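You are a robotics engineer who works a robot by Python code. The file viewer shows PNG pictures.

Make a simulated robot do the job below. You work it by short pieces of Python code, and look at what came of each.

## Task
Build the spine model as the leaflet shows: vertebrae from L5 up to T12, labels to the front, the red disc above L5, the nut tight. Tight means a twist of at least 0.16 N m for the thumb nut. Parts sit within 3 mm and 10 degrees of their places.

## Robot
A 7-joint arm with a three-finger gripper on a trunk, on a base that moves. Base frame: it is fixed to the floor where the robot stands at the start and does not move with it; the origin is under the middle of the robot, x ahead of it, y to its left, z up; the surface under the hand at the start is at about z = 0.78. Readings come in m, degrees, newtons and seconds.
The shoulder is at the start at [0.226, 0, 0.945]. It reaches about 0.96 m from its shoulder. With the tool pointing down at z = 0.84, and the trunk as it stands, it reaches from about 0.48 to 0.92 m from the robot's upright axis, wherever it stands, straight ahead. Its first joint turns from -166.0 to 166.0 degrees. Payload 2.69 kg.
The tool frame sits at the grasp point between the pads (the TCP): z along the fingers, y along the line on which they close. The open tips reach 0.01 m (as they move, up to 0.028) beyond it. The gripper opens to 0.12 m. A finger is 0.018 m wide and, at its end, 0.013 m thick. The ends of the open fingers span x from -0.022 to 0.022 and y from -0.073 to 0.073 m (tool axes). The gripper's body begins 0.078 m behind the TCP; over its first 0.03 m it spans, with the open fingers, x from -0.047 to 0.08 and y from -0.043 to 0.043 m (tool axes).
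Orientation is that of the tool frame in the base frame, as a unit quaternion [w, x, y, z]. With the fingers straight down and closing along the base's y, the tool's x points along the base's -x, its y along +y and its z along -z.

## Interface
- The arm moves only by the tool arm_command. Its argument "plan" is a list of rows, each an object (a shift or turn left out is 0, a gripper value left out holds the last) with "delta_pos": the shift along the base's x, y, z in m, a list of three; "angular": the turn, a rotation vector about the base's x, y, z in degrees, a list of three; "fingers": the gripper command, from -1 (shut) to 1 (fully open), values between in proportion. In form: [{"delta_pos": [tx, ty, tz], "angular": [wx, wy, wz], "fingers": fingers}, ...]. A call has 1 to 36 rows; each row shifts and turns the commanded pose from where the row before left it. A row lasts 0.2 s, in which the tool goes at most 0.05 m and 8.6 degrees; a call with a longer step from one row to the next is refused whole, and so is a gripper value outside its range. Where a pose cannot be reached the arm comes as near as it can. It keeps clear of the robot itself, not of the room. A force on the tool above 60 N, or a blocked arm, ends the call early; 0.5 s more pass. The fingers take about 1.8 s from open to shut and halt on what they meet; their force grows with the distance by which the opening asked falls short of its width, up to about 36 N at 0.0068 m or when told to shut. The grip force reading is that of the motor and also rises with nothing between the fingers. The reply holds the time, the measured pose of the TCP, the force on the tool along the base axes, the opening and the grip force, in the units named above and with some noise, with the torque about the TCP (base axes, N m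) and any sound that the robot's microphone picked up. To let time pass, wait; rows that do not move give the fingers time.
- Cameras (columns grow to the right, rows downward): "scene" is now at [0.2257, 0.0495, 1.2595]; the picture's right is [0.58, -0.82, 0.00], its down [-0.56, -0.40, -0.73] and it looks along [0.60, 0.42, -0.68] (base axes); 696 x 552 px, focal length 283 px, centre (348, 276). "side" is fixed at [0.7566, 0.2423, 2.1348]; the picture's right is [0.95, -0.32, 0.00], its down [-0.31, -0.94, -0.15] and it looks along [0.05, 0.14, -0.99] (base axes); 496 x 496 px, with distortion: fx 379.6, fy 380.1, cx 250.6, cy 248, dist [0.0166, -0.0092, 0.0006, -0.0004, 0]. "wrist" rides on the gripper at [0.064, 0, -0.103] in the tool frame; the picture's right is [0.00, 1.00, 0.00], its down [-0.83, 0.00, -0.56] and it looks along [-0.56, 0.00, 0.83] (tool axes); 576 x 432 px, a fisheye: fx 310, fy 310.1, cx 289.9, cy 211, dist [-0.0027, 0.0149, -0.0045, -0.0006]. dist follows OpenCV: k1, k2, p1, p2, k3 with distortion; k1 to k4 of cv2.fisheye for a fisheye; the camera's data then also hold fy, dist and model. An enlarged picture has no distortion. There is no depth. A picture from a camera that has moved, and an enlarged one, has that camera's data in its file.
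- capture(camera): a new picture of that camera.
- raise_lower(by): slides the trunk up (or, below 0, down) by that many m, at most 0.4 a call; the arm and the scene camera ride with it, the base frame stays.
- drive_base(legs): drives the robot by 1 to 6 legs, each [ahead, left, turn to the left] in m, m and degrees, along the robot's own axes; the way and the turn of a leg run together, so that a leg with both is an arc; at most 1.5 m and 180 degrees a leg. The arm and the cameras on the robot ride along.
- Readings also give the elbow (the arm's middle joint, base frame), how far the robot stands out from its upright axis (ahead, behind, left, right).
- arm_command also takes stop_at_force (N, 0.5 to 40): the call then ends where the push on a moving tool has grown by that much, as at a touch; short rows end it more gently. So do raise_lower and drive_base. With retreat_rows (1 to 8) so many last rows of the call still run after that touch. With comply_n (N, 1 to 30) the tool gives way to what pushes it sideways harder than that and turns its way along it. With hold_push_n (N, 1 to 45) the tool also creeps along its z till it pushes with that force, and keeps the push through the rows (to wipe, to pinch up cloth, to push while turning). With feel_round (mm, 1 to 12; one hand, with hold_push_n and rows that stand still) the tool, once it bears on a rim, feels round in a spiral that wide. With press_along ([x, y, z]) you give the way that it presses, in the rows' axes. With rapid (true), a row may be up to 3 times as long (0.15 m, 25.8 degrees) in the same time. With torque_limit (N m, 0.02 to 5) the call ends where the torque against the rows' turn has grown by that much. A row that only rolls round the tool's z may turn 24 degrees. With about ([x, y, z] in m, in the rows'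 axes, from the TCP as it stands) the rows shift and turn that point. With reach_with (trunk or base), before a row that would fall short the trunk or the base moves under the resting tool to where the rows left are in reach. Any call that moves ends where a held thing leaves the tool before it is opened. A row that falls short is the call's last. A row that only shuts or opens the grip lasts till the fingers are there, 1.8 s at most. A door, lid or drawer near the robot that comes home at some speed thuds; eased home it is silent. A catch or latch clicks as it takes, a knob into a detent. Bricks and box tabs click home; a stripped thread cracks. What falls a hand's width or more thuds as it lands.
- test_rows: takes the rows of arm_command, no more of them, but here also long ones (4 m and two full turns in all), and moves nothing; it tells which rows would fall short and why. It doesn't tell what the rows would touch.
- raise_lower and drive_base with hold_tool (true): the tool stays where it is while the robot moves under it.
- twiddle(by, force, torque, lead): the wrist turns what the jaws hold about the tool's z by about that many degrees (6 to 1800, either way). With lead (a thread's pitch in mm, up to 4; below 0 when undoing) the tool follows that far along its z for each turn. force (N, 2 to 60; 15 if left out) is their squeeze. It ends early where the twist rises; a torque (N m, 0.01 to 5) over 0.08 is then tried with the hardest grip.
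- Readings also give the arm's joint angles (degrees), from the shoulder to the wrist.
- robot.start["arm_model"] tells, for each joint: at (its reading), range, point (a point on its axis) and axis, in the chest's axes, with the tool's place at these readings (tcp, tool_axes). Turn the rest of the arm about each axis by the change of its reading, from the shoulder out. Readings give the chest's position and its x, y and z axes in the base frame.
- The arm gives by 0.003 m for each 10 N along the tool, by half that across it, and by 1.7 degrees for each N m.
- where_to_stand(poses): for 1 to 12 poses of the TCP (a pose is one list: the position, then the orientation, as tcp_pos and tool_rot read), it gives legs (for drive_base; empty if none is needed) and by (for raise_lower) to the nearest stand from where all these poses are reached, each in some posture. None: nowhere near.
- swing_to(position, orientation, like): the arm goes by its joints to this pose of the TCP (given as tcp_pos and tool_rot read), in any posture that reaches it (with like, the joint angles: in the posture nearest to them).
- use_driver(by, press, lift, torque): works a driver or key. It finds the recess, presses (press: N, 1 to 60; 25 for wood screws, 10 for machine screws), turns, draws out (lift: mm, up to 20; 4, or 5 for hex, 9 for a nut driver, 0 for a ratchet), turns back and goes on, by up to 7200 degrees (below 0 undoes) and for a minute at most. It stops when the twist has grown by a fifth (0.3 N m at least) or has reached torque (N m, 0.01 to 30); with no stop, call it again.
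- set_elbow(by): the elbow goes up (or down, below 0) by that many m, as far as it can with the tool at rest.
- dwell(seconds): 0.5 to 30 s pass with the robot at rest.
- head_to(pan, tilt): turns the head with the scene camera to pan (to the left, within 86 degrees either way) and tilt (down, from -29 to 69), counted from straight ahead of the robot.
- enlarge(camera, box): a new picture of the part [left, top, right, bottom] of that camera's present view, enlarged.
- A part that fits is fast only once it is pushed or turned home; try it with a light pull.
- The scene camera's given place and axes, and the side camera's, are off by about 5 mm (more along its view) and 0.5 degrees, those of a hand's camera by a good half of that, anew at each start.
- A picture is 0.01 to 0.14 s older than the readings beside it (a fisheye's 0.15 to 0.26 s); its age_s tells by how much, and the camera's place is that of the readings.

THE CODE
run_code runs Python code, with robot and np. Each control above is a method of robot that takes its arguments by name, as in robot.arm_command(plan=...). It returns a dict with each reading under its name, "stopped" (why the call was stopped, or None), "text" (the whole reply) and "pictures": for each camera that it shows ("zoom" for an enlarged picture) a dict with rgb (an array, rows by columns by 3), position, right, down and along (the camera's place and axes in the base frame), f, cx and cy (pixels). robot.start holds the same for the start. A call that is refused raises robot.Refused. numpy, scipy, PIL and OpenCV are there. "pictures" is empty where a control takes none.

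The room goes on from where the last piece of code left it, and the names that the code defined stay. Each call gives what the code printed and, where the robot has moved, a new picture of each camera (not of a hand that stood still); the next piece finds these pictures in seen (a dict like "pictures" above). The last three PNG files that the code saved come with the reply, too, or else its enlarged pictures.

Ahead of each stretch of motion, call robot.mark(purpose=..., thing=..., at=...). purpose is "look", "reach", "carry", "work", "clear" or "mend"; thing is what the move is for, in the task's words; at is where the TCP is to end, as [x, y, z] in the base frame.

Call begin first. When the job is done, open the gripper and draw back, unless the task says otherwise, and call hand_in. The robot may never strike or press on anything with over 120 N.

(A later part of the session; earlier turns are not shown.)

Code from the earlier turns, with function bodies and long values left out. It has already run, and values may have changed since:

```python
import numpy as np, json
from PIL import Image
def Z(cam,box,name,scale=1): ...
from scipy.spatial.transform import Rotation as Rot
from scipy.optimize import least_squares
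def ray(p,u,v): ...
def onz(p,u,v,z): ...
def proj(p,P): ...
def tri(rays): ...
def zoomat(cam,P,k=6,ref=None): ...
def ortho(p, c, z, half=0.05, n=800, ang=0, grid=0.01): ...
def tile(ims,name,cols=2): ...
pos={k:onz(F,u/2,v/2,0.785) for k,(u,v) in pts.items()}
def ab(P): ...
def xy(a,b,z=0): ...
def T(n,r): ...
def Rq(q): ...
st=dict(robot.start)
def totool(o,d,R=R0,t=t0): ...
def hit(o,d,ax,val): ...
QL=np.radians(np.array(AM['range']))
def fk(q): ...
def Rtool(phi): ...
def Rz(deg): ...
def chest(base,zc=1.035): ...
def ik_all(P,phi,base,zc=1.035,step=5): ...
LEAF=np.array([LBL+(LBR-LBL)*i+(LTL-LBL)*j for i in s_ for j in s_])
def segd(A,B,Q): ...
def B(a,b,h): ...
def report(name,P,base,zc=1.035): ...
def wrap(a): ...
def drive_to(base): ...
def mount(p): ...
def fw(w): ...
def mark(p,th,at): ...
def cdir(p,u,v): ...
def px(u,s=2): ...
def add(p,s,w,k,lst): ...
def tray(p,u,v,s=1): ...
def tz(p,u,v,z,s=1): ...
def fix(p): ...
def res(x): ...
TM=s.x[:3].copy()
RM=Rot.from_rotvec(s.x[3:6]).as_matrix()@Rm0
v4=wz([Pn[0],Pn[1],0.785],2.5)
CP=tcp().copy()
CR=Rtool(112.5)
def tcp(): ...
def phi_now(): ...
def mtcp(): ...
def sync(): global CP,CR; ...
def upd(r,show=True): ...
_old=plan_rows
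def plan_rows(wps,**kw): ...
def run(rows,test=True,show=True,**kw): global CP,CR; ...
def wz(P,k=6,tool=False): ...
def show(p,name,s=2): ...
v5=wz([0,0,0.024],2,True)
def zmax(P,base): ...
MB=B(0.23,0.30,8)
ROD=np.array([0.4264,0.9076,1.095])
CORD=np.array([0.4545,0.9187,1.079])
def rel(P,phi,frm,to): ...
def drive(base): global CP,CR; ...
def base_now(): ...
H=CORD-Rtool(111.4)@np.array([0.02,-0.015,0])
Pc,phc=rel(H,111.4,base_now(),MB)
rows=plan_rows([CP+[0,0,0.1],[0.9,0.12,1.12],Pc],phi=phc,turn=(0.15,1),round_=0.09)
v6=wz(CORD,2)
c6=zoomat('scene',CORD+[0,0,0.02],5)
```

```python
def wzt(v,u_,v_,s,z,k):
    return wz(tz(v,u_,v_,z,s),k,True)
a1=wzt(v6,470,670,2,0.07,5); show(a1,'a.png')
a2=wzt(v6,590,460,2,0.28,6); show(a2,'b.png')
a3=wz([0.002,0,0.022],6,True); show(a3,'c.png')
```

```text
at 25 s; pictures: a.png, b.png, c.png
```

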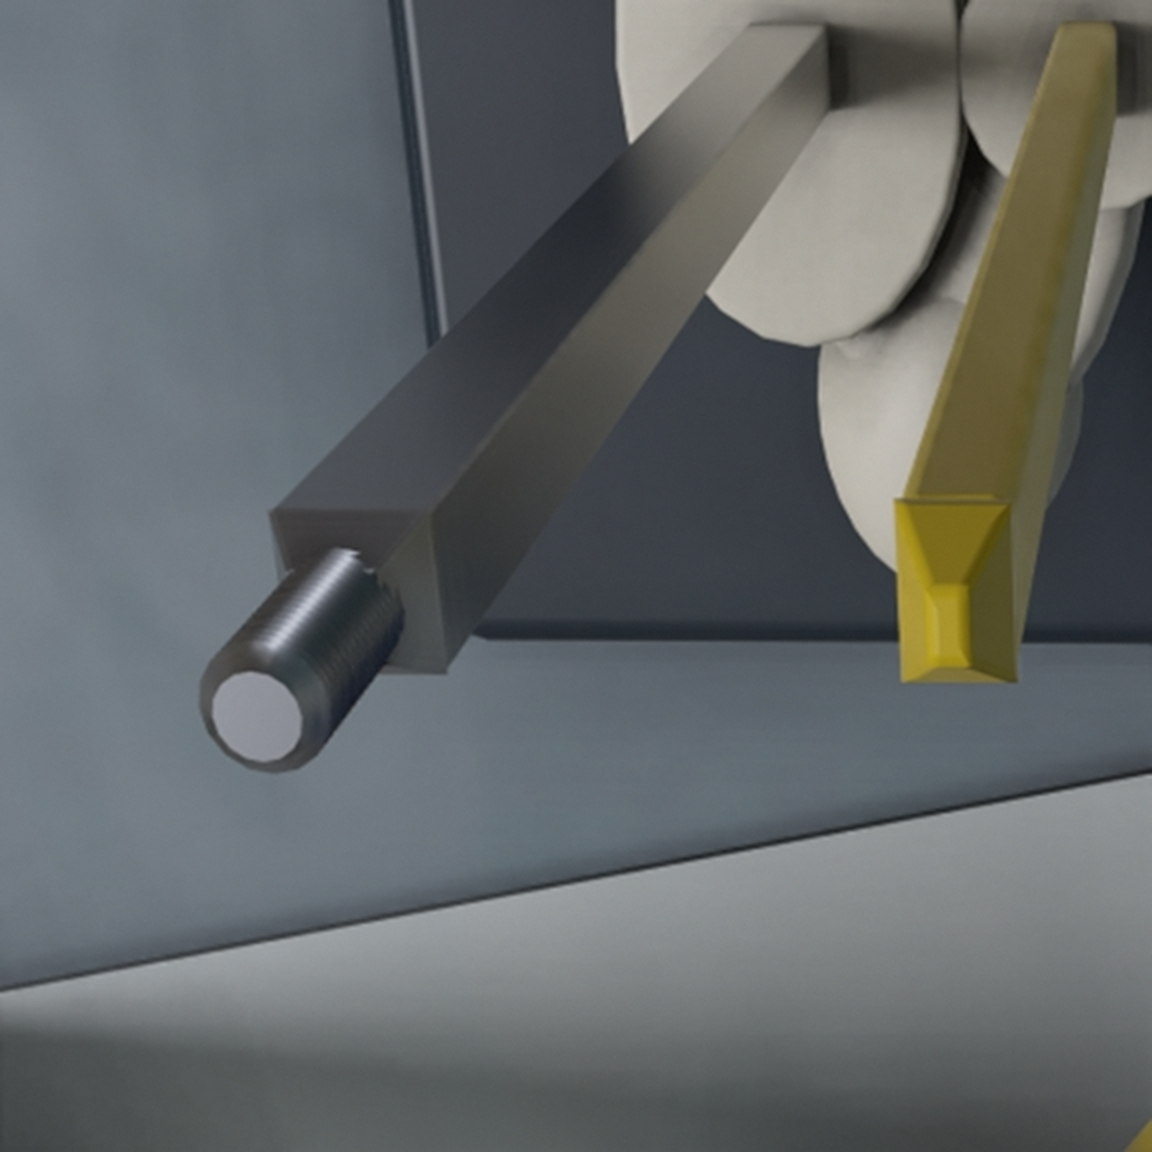

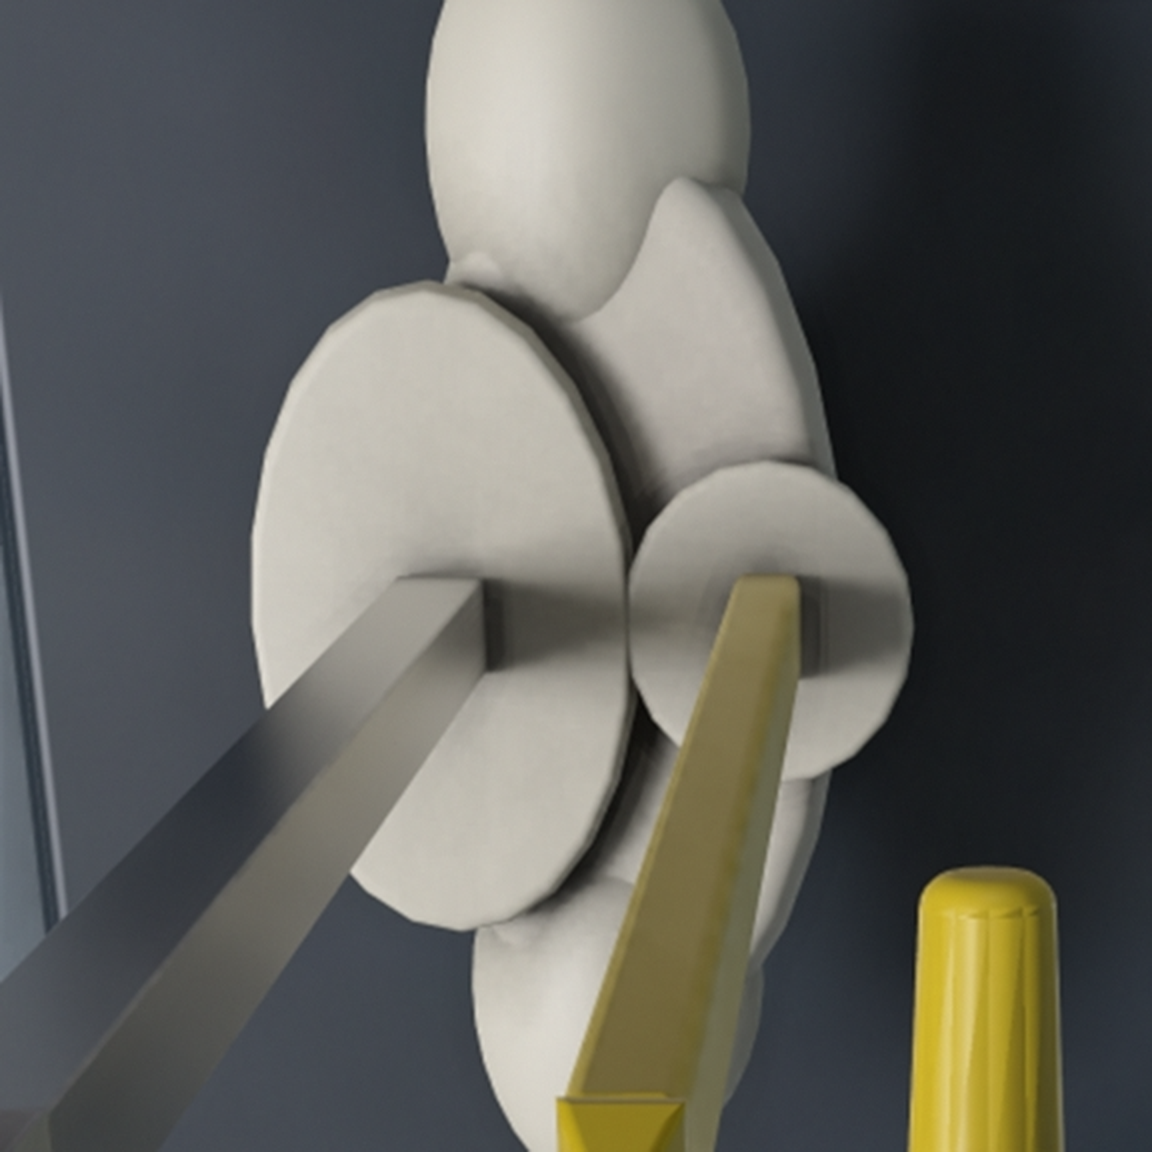

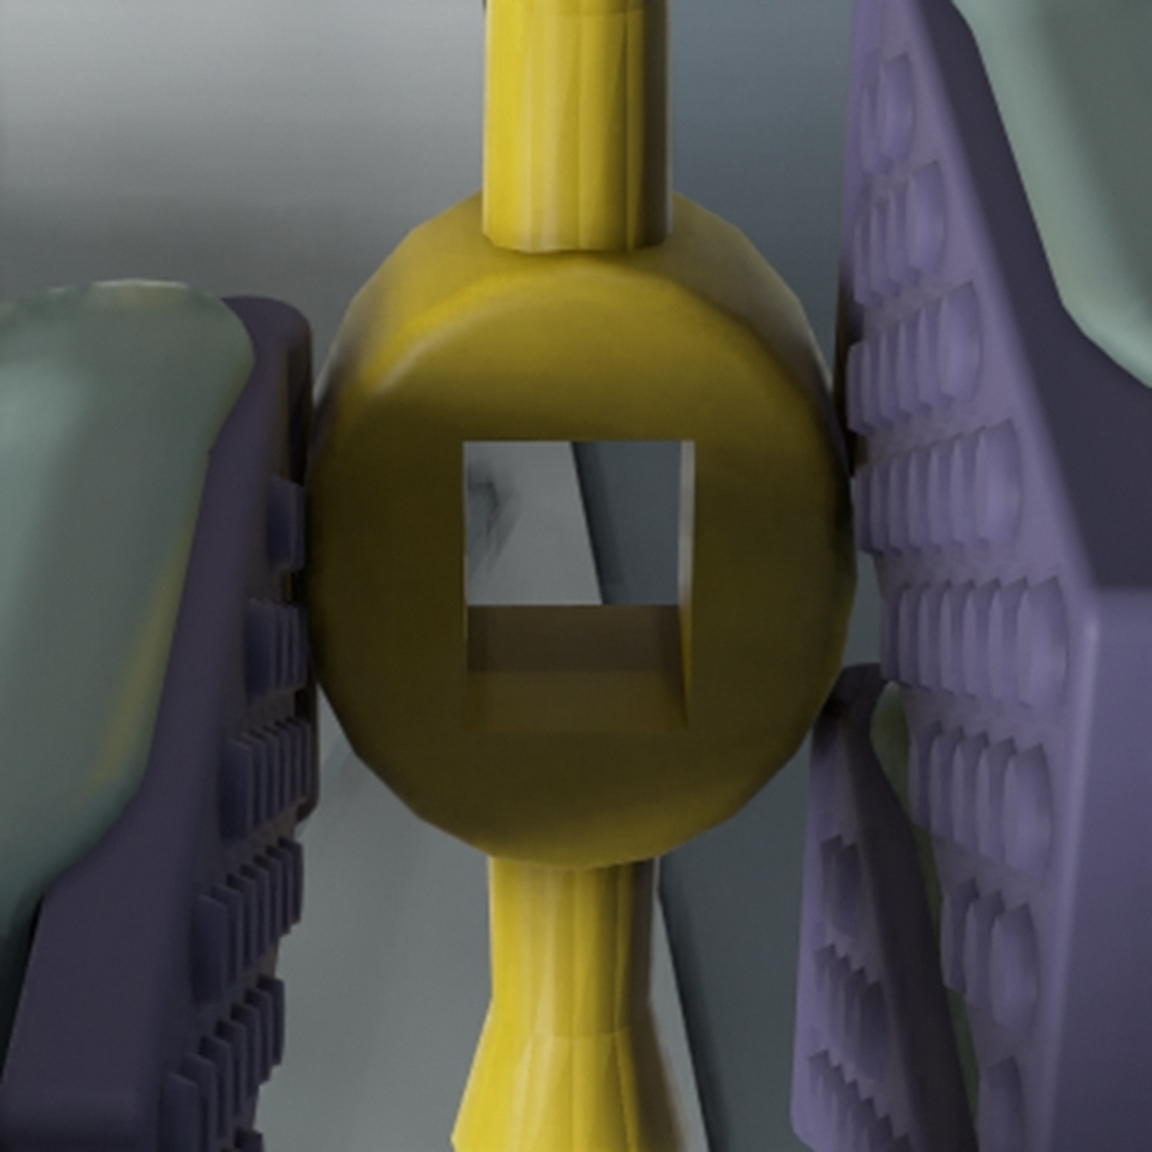

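```python
# stand frame: X = back (rod -> cord), Y = left, Z up; origin on the rod's axis at its tip
def tproj(p,P,s=2):
    q=(np.atleast_2d(P)-TM)@RM; return np.stack([(p['f']*q[:,0]/q[:,2]+p['cx']+0.5)*s-0.5,(p['f']*q[:,1]/q[:,2]+p['cy']+0.5)*s-0.5],1)
Rn=np.array([[0,1,0],[1,0,0],[0,0,-1.]])
def model(x,D=0.030):
    s,cx,cy,zs,zc,zct,zb=x
    h=s/2
    return [(a1,[-h,h,zs],270,511),(a1,[h,h,zs],433,511),(a1,[h,-h,zs],447,672),(a1,[0,0,0],257,716),
     (a1,[D-cx/2,cy/2,zc],894,499),(a1,[D+cx/2,cy/2,zc],1010,502),(a1,[D+cx/2,-cy/2,zc],1017,683),(a1,[D-cx/2,-cy/2,zc],901,682),(a1,[D,0,zct],949,627),
     (a2,[-h,h,zb],398,577),(a2,[h,h,zb],482,580),(a2,[h,-h,zb],487,670),(a2,[D-cx/2,cy/2,zb],736,575),(a2,[D+cx/2,cy/2,zb],798,576),(a2,[D+cx/2,-cy/2,zb],800,680)]
def r2(x):
    R=Rot.from_rotvec(x[3:6]).as_matrix()@Rn
    return np.concatenate([(tproj(p,x[:3]+R@np.array(P))[0]-[u,v])/1.5 for p,P,u,v in model(x[6:])]+[x[3:5]/0.006])
s2=least_squares(r2,[0.02,-0.045,0.06,0,0,0,0.008,0.006,0.009,-0.022,-0.023,-0.016,-0.23],x_scale=0.001)
print(s2.x*1000,np.std(s2.fun)); print('sd',np.sqrt(np.diag(np.linalg.inv(s2.jac.T@s2.jac)))*1000)
Rs=Rot.from_rotvec(s2.x[3:6]).as_matrix()@Rn
cordt=s2.x[:3]+Rs@[0.03,0,s2.x[11]]; print('cord tip tool',cordt*1000,'world',CP+CR@cordt,'rod world',CP+CR@s2.x[:3])
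for z in(0.021,0.0215,0.022):
    c=[tz(a3,u,v,z,2) for u,v in[(464,441),(695,441),(689,727),(469,726)]]
    print(z,np.mean(c,0)*1000,(c[1]-c[0])*1000,(c[0]-c[3])*1000)
e=hit(*tray(a3,572,604,2),0,np.mean(c,0)[0]-0.005);print('bottom',e*1000)
for z in(0.025,0.0255,0.026):
    e1=tz(v5,574,133,z,2);e2=tz(v5,568,909,z,2);print(e1*1000,e2*1000,np.linalg.norm(e1-e2))
print(tz(v6,724,551,0.0255,2)*1000)
T('rod tip',[ray(fix(a1),px(257),px(716)),ray(c6,px(583),px(636))])
T('cord tip',[ray(fix(a1),px(949),px(627)),ray(c6,px(711),px(635))])
T('nerve end',[ray(fix(v6),px(724),px(551)),ray(c6,px(652),px(340))])
```

```text
[  18.9996  -45.9895   56.6254    4.1471   -0.65      4.0164    7.8441    5.8633    8.8722  -22.3474  -23.112   -16.5537 -233.2746] 0.8621246601325429
sd [0.0973 0.0692 0.344  0.5838 0.8623 2.8217 0.0539 0.072  0.0719 0.2372 0.4264 0.4766 1.4698]
cord tip tool [ 18.8684 -16.0587  73.3033] world [0.4538 0.9173 1.0822] rod world [0.4259 0.9066 1.0989]
0.021 [ 2.5317  0.136  21.    ] [0.0414 7.1021 0.    ] [ 9.9109 -0.1573  0.    ]
0.0215 [ 2.2826  0.1457 21.5   ] [0.0416 7.1313 0.    ] [ 9.9516 -0.158   0.    ]
0.022 [ 2.0335  0.1554 22.    ] [0.0418 7.1605 0.    ] [ 9.9923 -0.1586  0.    ]
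bottom [-2.9665  0.0883 30.7229]
[41.7708 -0.274  25.    ] [-36.9218   0.2605  25.    ] 0.07869444615720664
[41.6858 -0.2662 25.5   ] [-37.3199   0.2704  25.5   ] 0.07900746857224433
[41.6007 -0.2585 26.    ] [-37.718    0.2803  26.    ] 0.07932049098728203
[41.6806 -0.3399 25.5   ]
rod tip [0.4265 0.9061 1.0981] ab [0.7277 0.688  1.0981] [0.0008 0.0008]
cord tip [0.4544 0.9171 1.0823] ab [0.7577 0.6881 1.0823] [0.0005 0.0005]
nerve end [0.4605 0.9439 1.1279] ab [0.7732 0.7107 1.1279] [0.0002 0.0002]
at 25 s; pictures: none, as the robot has not moved
```

```python
SH=phi_now()-90-np.degrees(s2.x[5]); print('stand heading',SH)
hole=np.array([0.0018,0.00015,0.0268])
dS=Rs.T@(cordt-hole); dW=Rz(SH)@dS; print(dW*1000)
tgt=CP+dW+[0,0,0.0067]
run(plan_rows([[tgt[0],tgt[1],tgt[2]+0.015],tgt],phi=SH+90-0.39,vmax=0.015,round_=0.015),test=False)
b1=wz([0.002,0,0.026],5,True); show(b1,'a.png')
c7=zoomat('scene',CORD+[0,0,0.01],6); show(c7,'b.png')
```

```text
stand heading 20.959243866323263
[-21.113   10.1534 -46.5592]
t 26.4 tcp [0.4541, 0.9152, 1.1149] cmd [0.4545 0.9157 1.1156] phi 110.78/110.57 tilt [0.32 0.06] F [1.0, 0.6, 0.4] M [0.0, 0.04, 0.04] w 0.0175 gf 14.2
   q [10.6, 118.6, -69.0, 89.6, -60.2, 108.8, 7.9] elbow [0.5847, 0.6047, 1.2165] base [0.1062, 0.3655, 29.3] trunk 0.001
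at 26 s; pictures: scene, wrist, side, a.png, b.png
```

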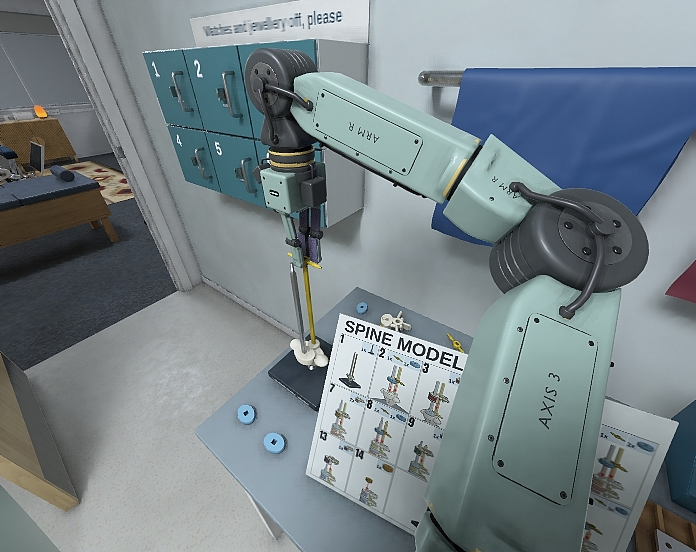

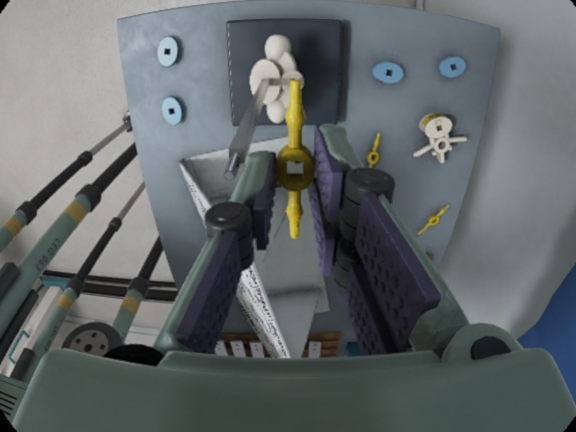

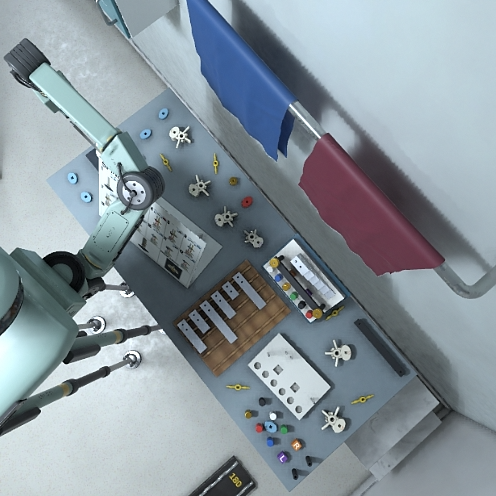

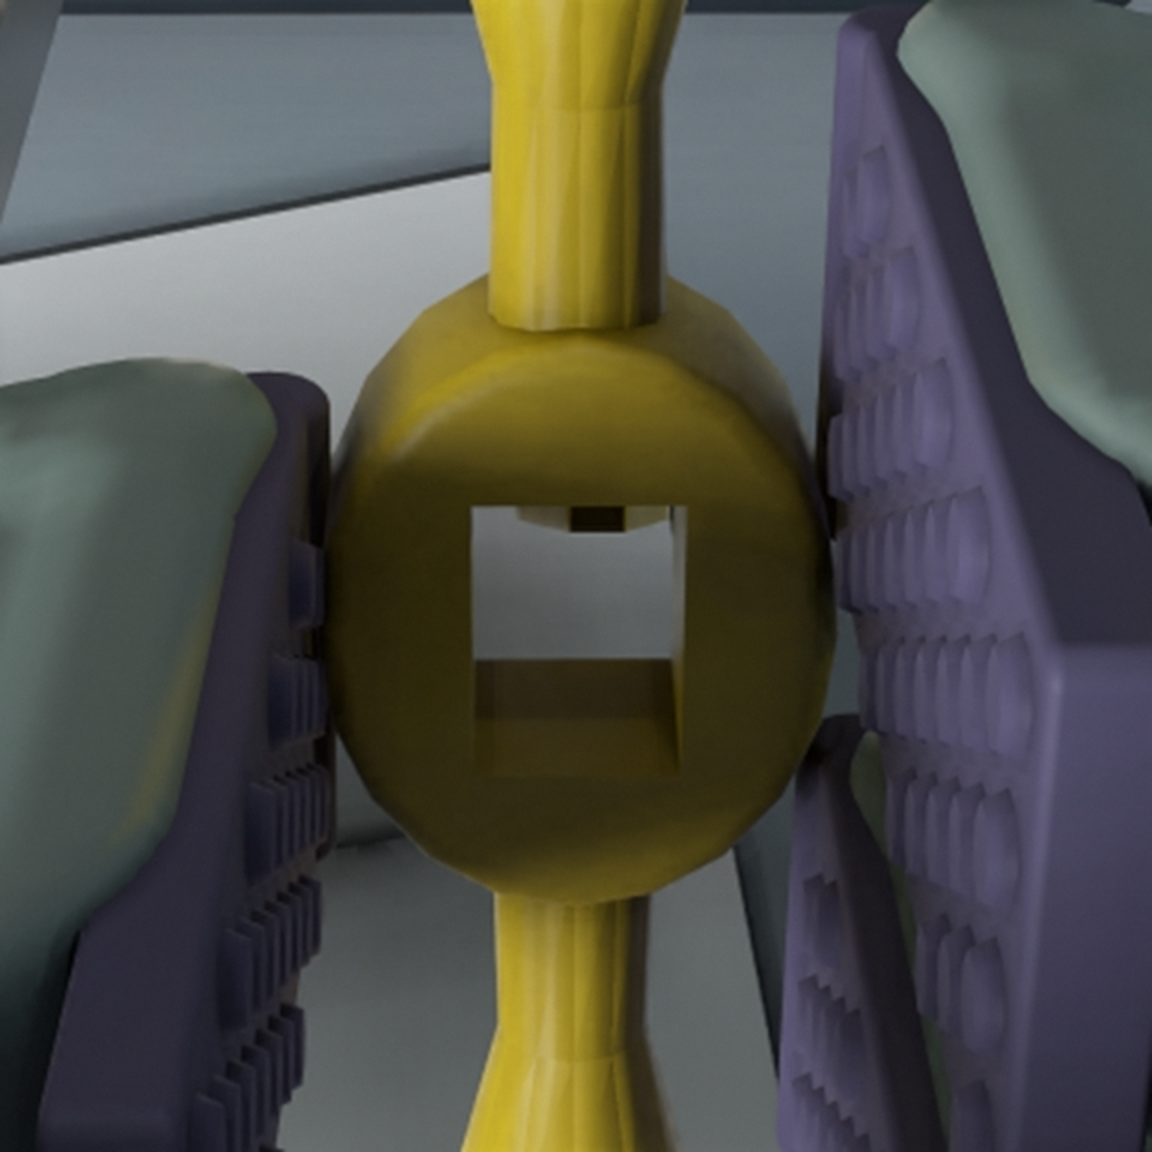

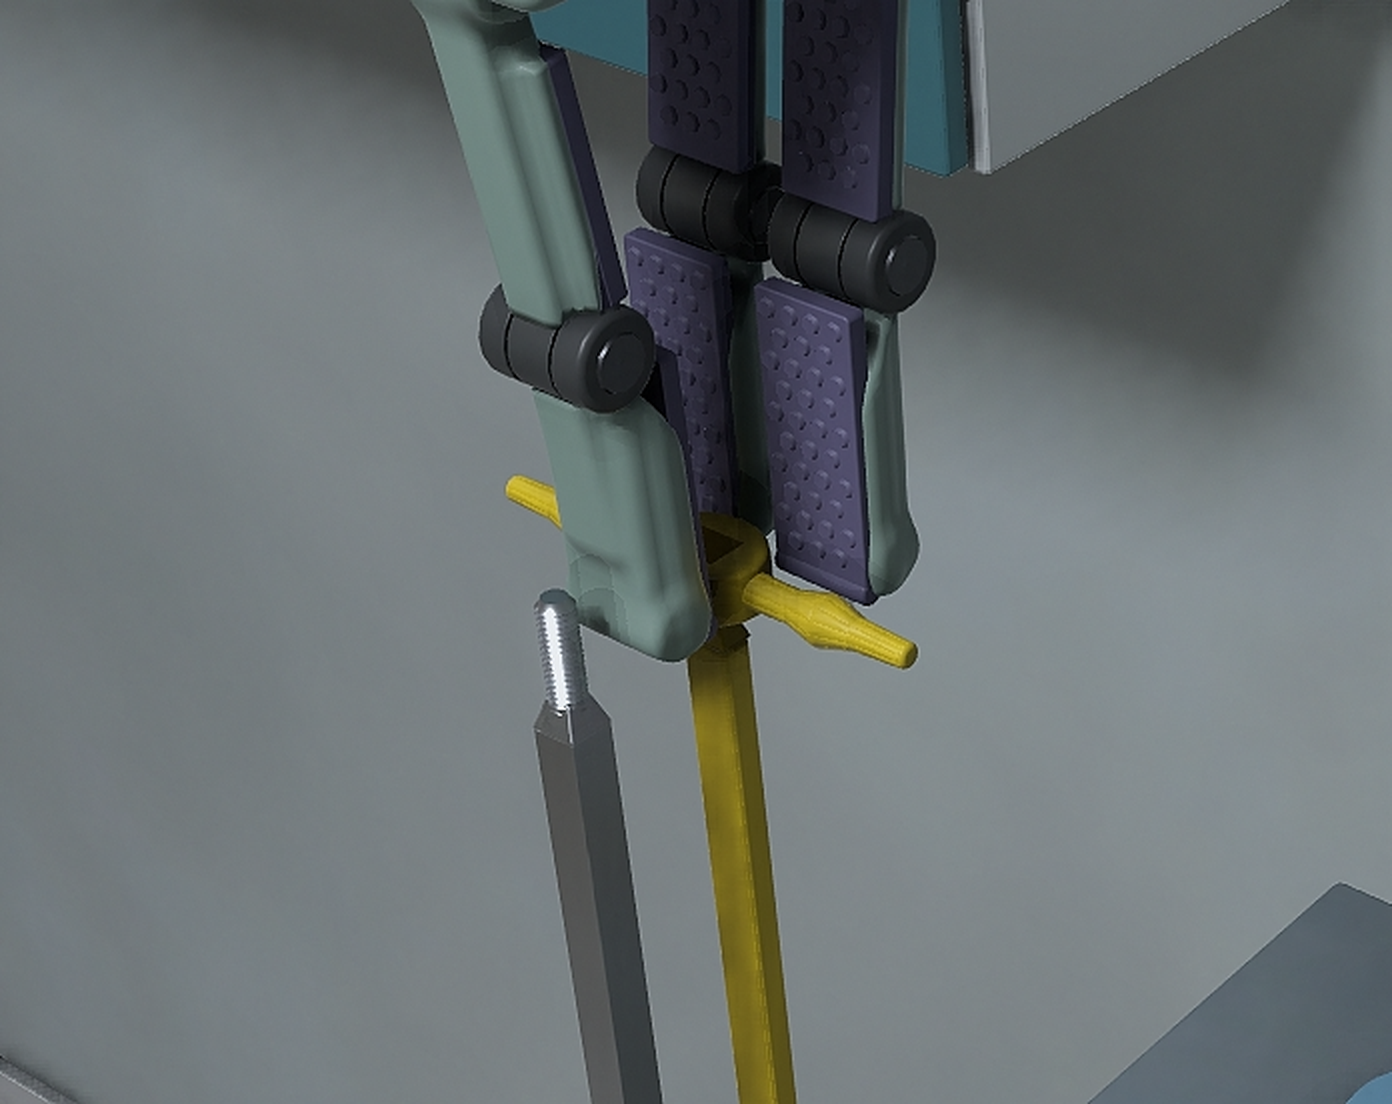

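```python
b2=wz([0.012,-0.022,0.09],3.2,True); show(b2,'a.png')
print(tz(b1,597,531,0.0335,2)*1000, (tz(b1,625,531,0.0335,2)-tz(b1,569,531,0.0335,2))*1000)
```

```text
[ 0.8182  0.9738 33.5   ] [0.012  2.0484 0.    ]
at 26 s; pictures: a.png
```

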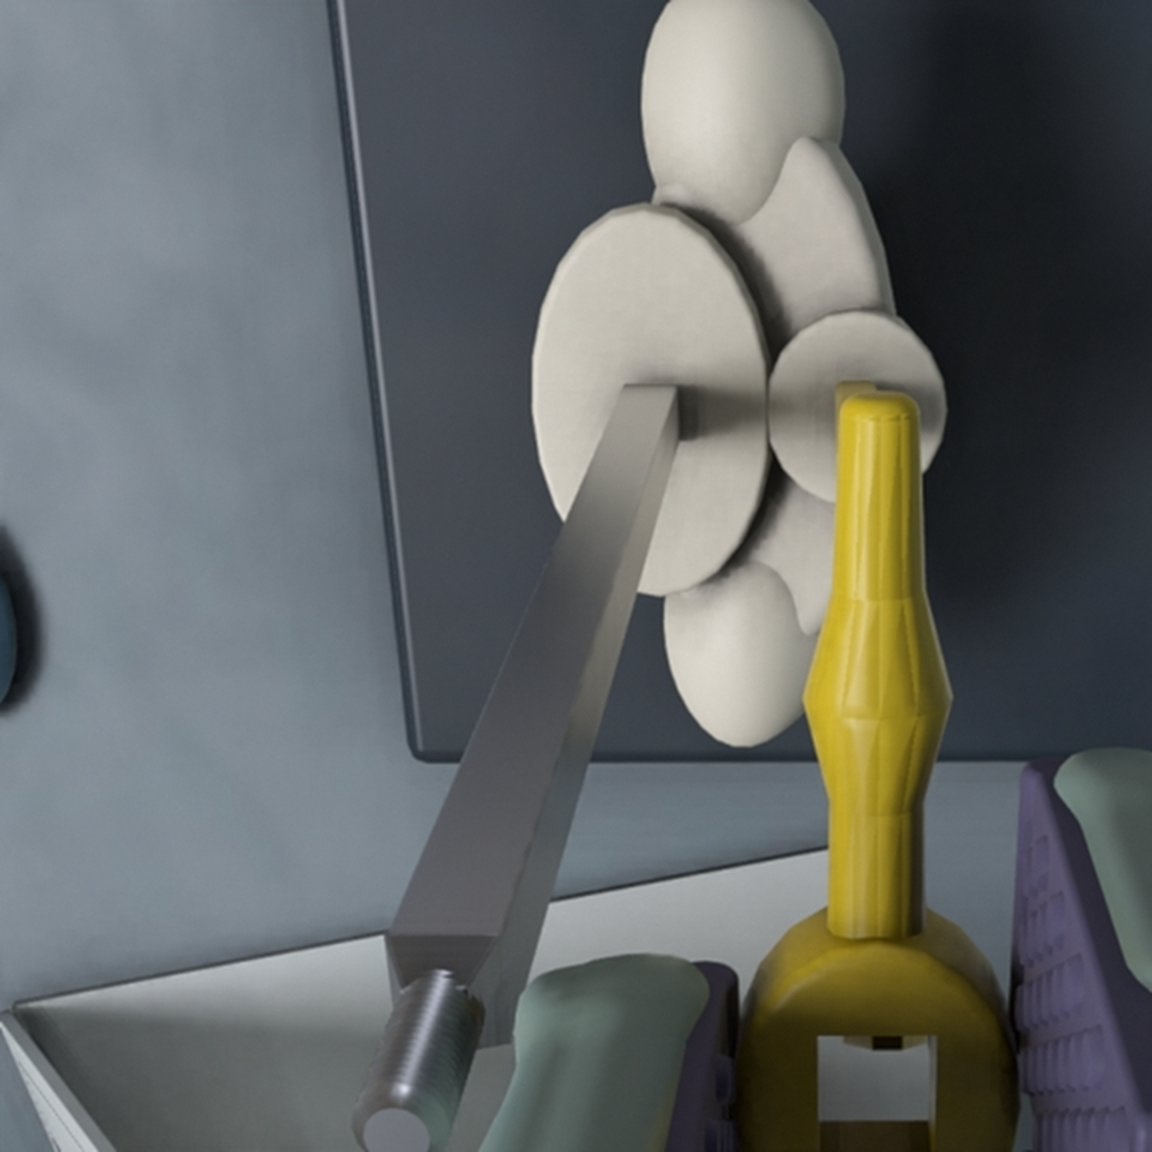

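```python
SG=dict(s=0.00784,cx=0.00586,cy=0.00887,zs=-0.02235,zc=-0.0231,zct=-0.01655,zb=-0.2333,D=0.030)
print((tz(a1,949,585,cordt[2],2)-tz(a1,949,669,cordt[2],2))*1000)
def sp(name):
    g=SG;h=g['s']/2;D=g['D']
    if name=='tip': return np.zeros(3)
    if name=='ctip': return np.array([D,0,g['zct']])
    if name=='ctipR': return np.array([D,-0.0022,g['zct']])
    k,sx,sy=name[:-2],(1 if name[-2]=='B' else -1),(1 if name[-1]=='L' else -1)
    return {'rs':np.array([sx*h,sy*h,g['zs']]),'rb':np.array([sx*h,sy*h,g['zb']]),'cs':np.array([D+sx*g['cx']/2,sy*g['cy']/2,g['zc']]),'cb':np.array([D+sx*g['cx']/2,sy*g['cy']/2,g['zb']])}[k]
def fitstand(lst,zsig=0.002):
    R0_=CR.T@Rz(SH); t0_=CR.T@(ROD-CP)
    def rr(x):
        R=Rot.from_rotvec(x[3:6]).as_matrix()@R0_
        return np.concatenate([(tproj(p,x[:3]+R@sp(n))[0]-[u,v])/1.5 for p,n,u,v in lst]+[x[3:6]/0.008,[(x[2]-t0_[2])/zsig]])
    s=least_squares(rr,np.r_[t0_,0,0,0],x_scale=0.001); R=Rot.from_rotvec(s.x[3:6]).as_matrix()@R0_
    print('stand in tool',s.x[:3]*1000,'expected',t0_*1000,'rot deg',np.degrees(s.x[3:]),'res %.2f'%np.std(s.fun),'sd',np.sqrt(np.diag(np.linalg.inv(s.jac.T@s.jac)))[:3]*1000)
    return s.x[:3],R
ROD=np.array([0.4259,0.9066,1.0989]); CORD=ROD+Rz(SH)@sp('ctip')
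ts,Rs=fitstand([(b2,'rsFL',385,934),(b2,'rsBL',500,936),(b2,'rsBR',512,1043),(b2,'tip',396,1138),(b2,'rbFL',624,385),(b2,'rbBL',677,386),(b2,'rbBR',679,440),(b1,'ctipR',597,531)])
print('cord tip',(ts+Rs@sp('ctip'))*1000)
```

```text
[4.0161 0.1589 0.    ]
stand in tool [  1.5799 -28.8848  18.9749] expected [  1.5675 -29.9453  16.7408] rot deg [ 0.3791 -0.0468 -0.3655] res 0.70 sd [0.1623 0.0525 0.3239]
cord tip [ 1.9615  1.0025 35.7233]
at 26 s; pictures: none, as the robot has not moved
```

```python
d=CR@np.array([0.0,0.00085,0])
rows=[{'delta_pos':[float(d[0]),float(d[1]),-0.002]}]+[{'delta_pos':[0,0,-0.002]} for i in range(11)]
r=run(rows,test=False,stop_at_force=3.5)
b3=wz([0.0,-0.008,0.02],3,True); show(b3,'a.png')
c7=zoomat('scene',CORD+[0,0,0.0],6); show(c7,'b.png',1.5)
```

```text
t 29.1 tcp [0.4551, 0.915, 1.0929] cmd [0.4553 0.916  1.0916] phi 110.78/110.57 tilt [ 0.41 -0.01] F [-1.7, -0.9, 0.4] M [-0.02, 0.04, 0.0] w 0.0175 gf 14.1
   q [11.4, 116.9, -70.1, 92.4, -61.3, 106.7, 8.6] elbow [0.5977, 0.6052, 1.2085] base [0.1062, 0.3655, 29.3] trunk 0.001
at 29 s; pictures: scene, wrist, side, a.png, b.png
```

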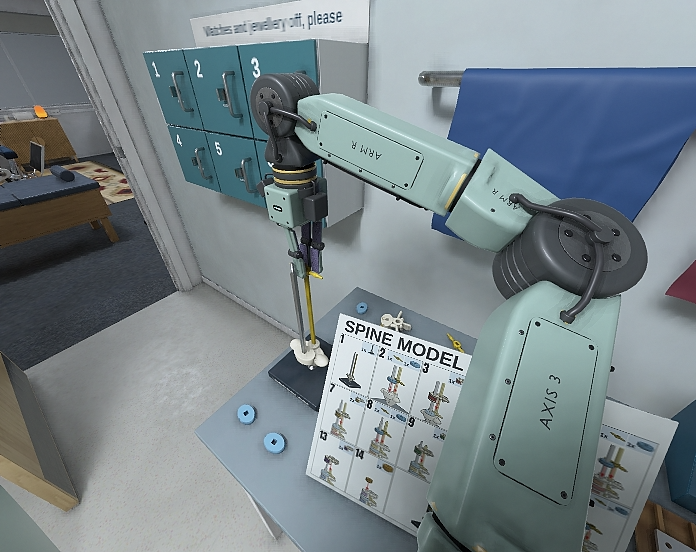

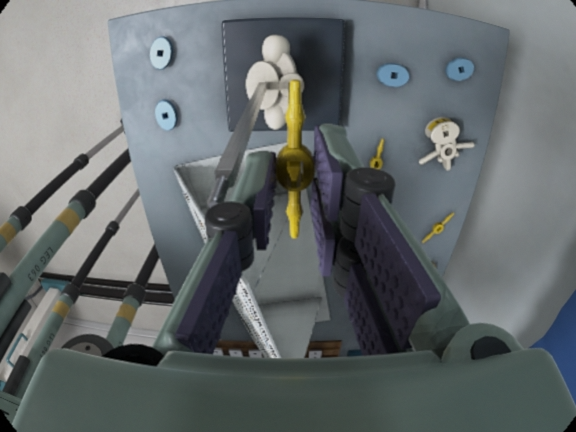

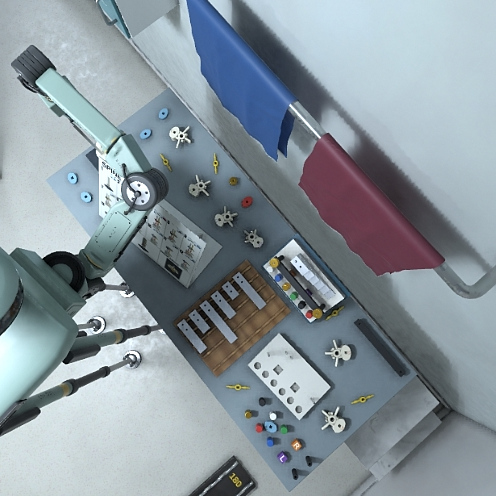

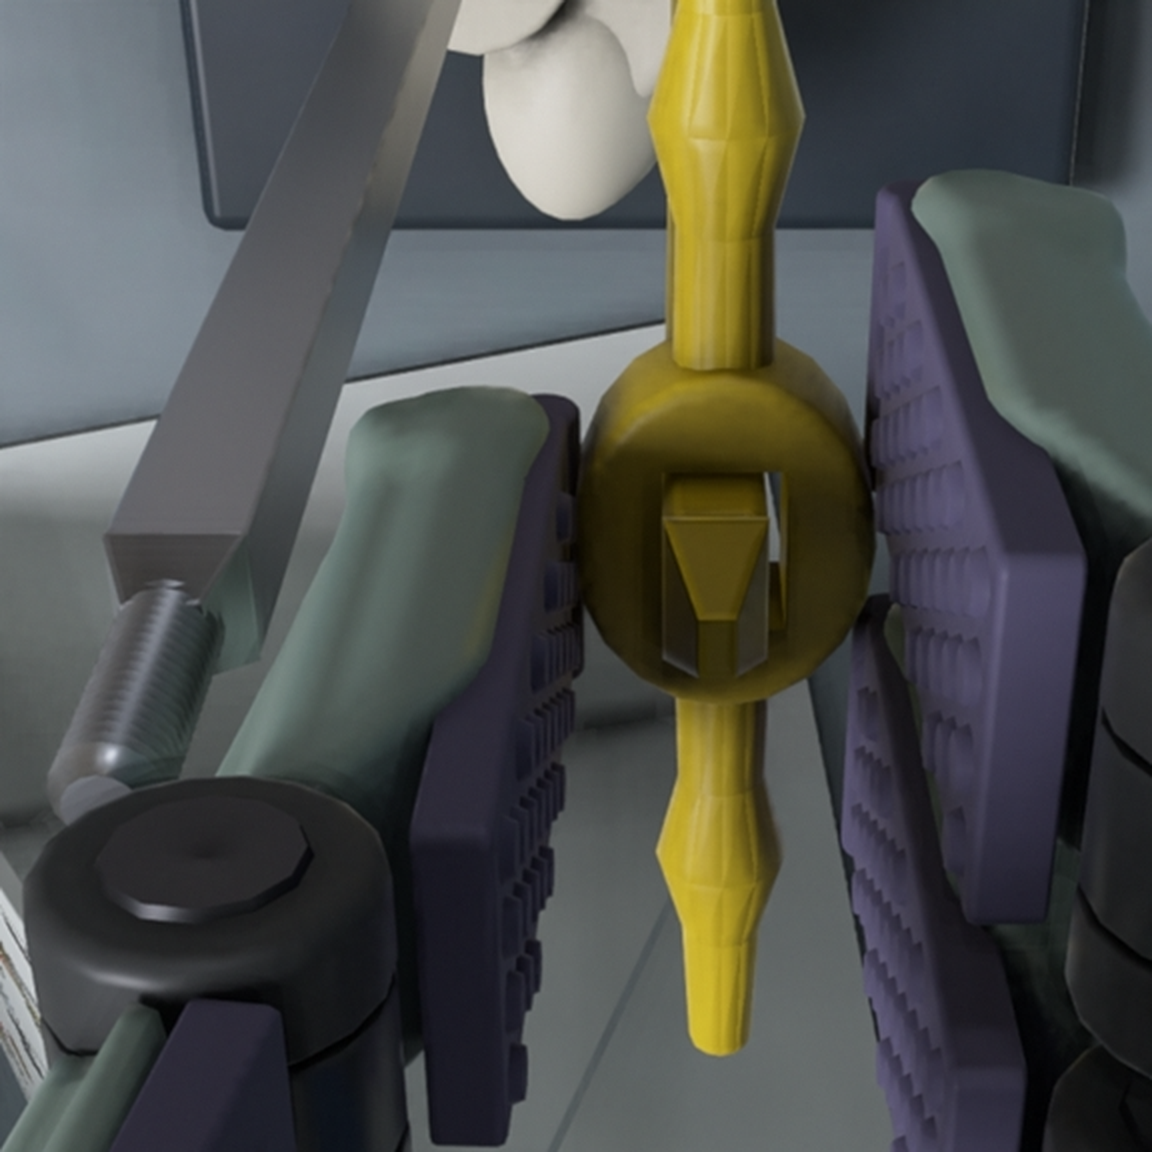

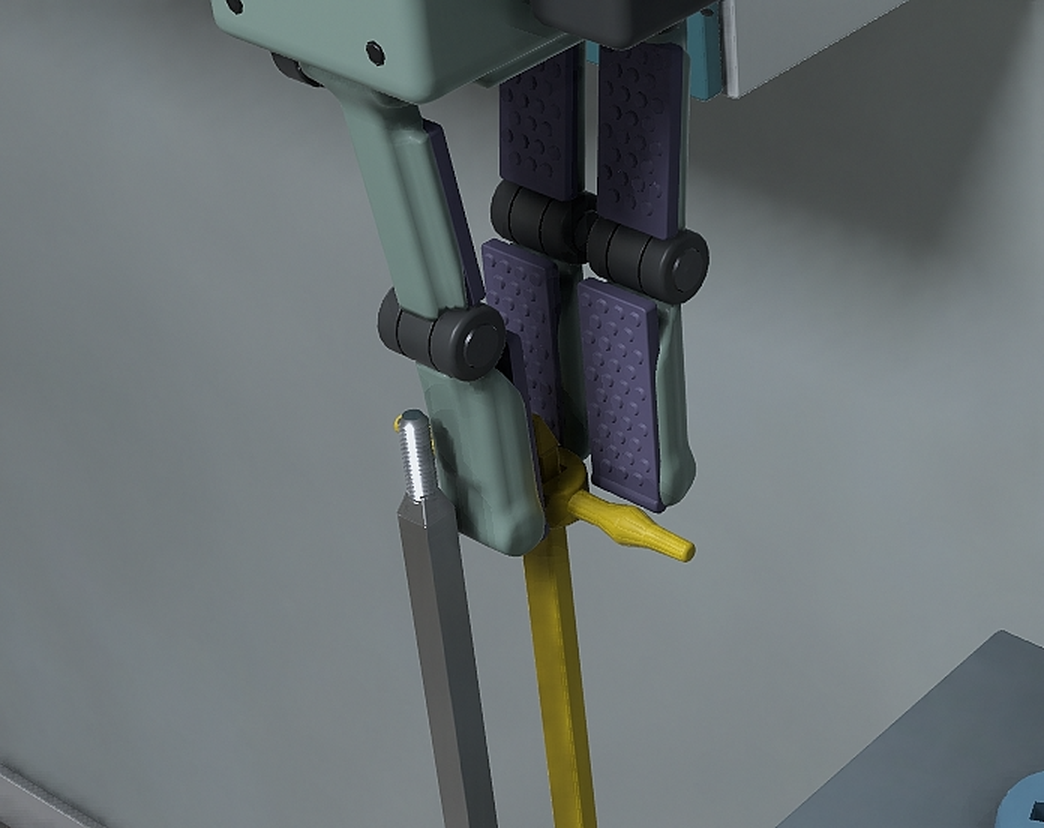

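```python
mark('clear','nerve',CP+[0,0,0.05])
d=CR@np.array([0.0,-0.0005,0])
r=run([{'delta_pos':[float(d[0]),float(d[1]),0],'fingers':fw(0.0225)},{},{},{}],test=False)
c7=zoomat('scene',CORD+[0,0,-0.1],2.5); show(c7,'b.png',1.5)
```

```text
t 30.3 tcp [0.4558, 0.9144, 1.0914] cmd [0.4548 0.9158 1.0916] phi 110.78/110.57 tilt [ 0.41 -0.01] F [2.7, 1.2, 0.3] M [0.01, 0.0, 0.0] w 0.0223 gf 0.1
   q [11.5, 116.8, -70.2, 92.5, -61.3, 106.6, 8.6] elbow [0.5977, 0.6052, 1.2085] base [0.1062, 0.3655, 29.3] trunk 0.001
    {'mean force': [2.2, 0.42, 0.02]}
at 30 s; pictures: scene, wrist, side, b.png
```

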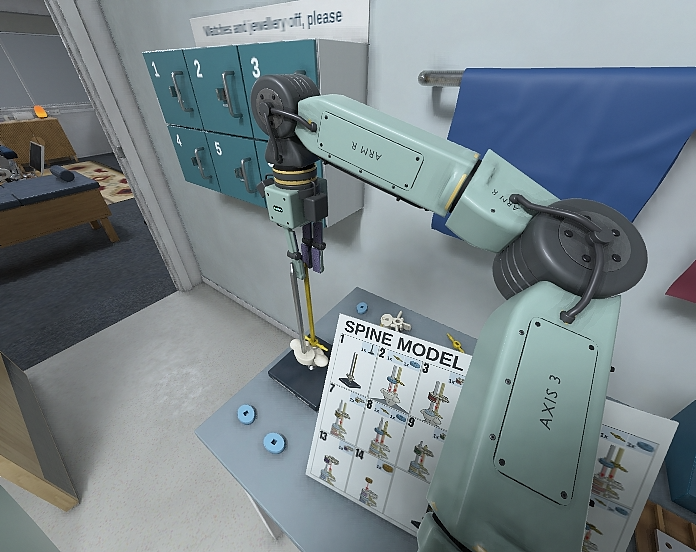

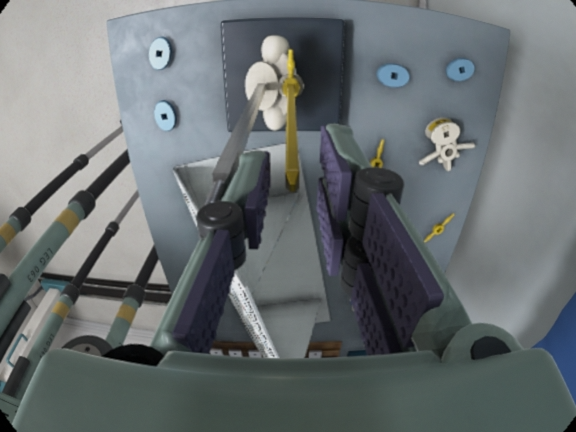

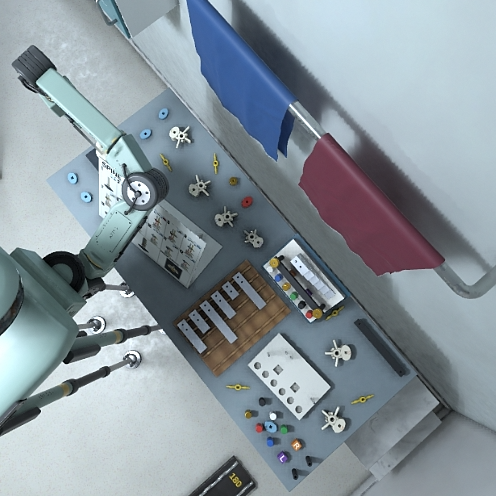

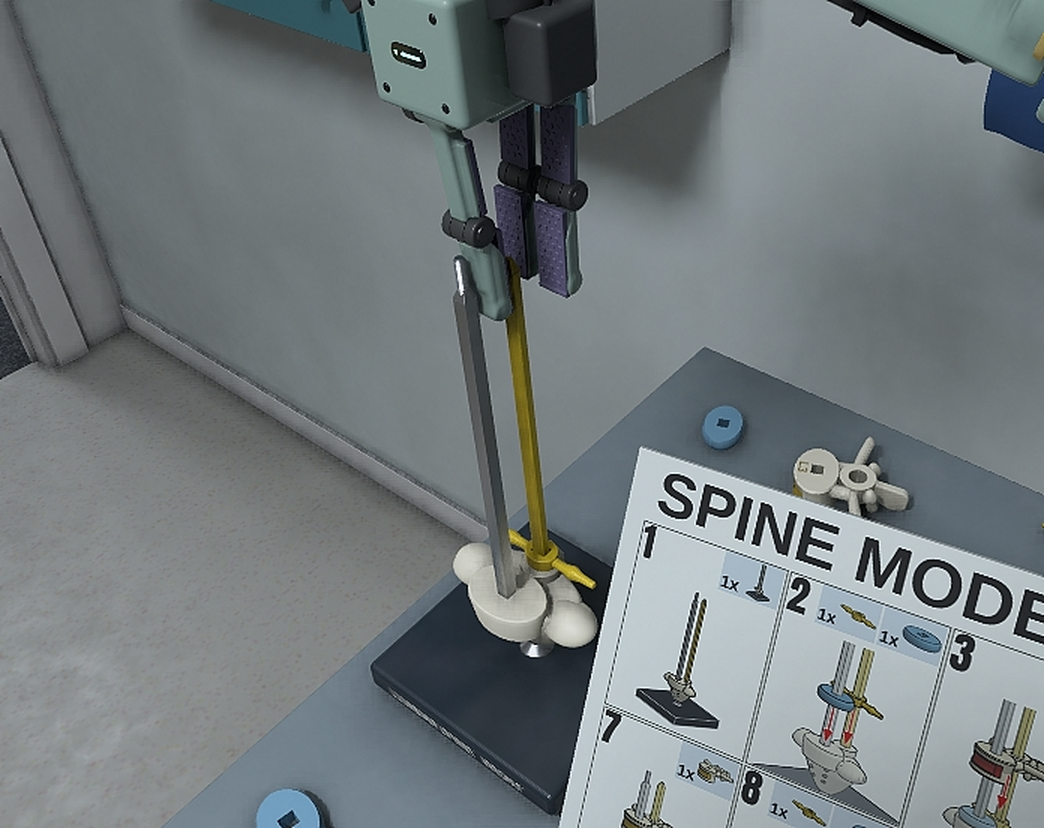

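```python
def jac(q):
    p,R,P,A=fk(q); return p,R,np.vstack([np.cross(A,p-P).T,A.T]),P
def simpath(q,poses,Wt=np.ones(7)):
    q=q.copy(); out=[]
    for pt,Rt in poses:
        for it in range(4):
            p,R,J,P=jac(q); e=np.r_[pt-p,Rot.from_matrix(Rt@R.T).as_rotvec()]
            free=np.ones(7,bool)
            for k in range(3):
                Jw=J*Wt*free; dq=Wt*free*(Jw.T@np.linalg.solve(Jw@Jw.T+1e-6*np.eye(6),e))
                bad=((q+dq>QL[:,1])&(dq>0))|((q+dq<QL[:,0])&(dq<0))
                if not bad.any(): break
                free&=~bad
            q=np.clip(q+dq,QL[:,0],QL[:,1])
        out.append(q.copy())
    return out
def between(qa,qb,n=60):
    pa,Ra,_,_=fk(qa);pb,Rb,_,_=fk(qb); rv=Rot.from_matrix(Rb@Ra.T).as_rotvec()
    return [(pa+(pb-pa)*t,Rot.from_rotvec(rv*t).as_matrix()@Ra) for t in np.linspace(0,1,n)]
data=[([64.8,122.8,-42.1,108.1,-38.5,115.1,-109.6],[43.0,99.6,-95.0,61.8,-79.1,90.2,-95.2]),([43.0,99.6,-95.0,61.8,-79.1,90.2,-95.2],[44.4,96.1,-97.3,66.0,-81.4,85.9,-91.8]),
([45.3,95.9,-97.4,67.1,-81.8,85.1,-91.5],[13.0,123.7,-69.2,83.8,-56.5,110.8,1.5]),([13.0,123.7,-69.2,83.8,-56.5,110.8,1.5],[10.6,118.6,-69.0,89.6,-60.2,108.8,7.9]),([10.6,118.6,-69.0,89.6,-60.2,108.8,7.9],[11.4,116.9,-70.1,92.4,-61.3,106.7,8.6])]
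for a,b in data:
    a=np.radians(a);b=np.radians(b); o=simpath(a,between(a,b))[-1]; print(np.degrees(o).round(1),np.degrees(b),fk(o)[2][3],fk(b)[2][3])
v7=wz([0.02,-0.14,0.36],4,True); show(v7,'a.png')
v8=wz([0.02,0.2,0.30],2.2,True); show(v8,'b.png')
```

```text
[ 42.9 100.1 -95.9  61.8 -78.2  89.7 -95.3] [ 43.   99.6 -95.   61.8 -79.1  90.2 -95.2] [ 0.3838 -0.2162  0.0598] [ 0.3839 -0.2167  0.0571]
[ 44.4  96.1 -97.3  66.  -81.4  85.9 -91.8] [ 44.4  96.1 -97.3  66.  -81.4  85.9 -91.8] [ 0.3806 -0.2258  0.0338] [ 0.3806 -0.2258  0.0338]
[ 13.1 124.  -69.5  83.8 -56.2 110.5   1.3] [ 13.  123.7 -69.2  83.8 -56.5 110.8   1.5] [ 0.3914 -0.0341  0.2116] [ 0.3925 -0.0337  0.2102]
[ 11.8 121.6 -71.6  89.6 -57.5 106.1   6.2] [ 10.6 118.6 -69.   89.6 -60.2 108.8   7.9] [ 0.4012 -0.029   0.1982] [ 0.4108 -0.0247  0.1835]
[ 11.4 116.9 -70.1  92.4 -61.3 106.7   8.6] [ 11.4 116.9 -70.1  92.4 -61.3 106.7   8.6] [ 0.4161 -0.0298  0.1734] [ 0.4159 -0.0299  0.1736]
at 30 s; pictures: a.png, b.png
```

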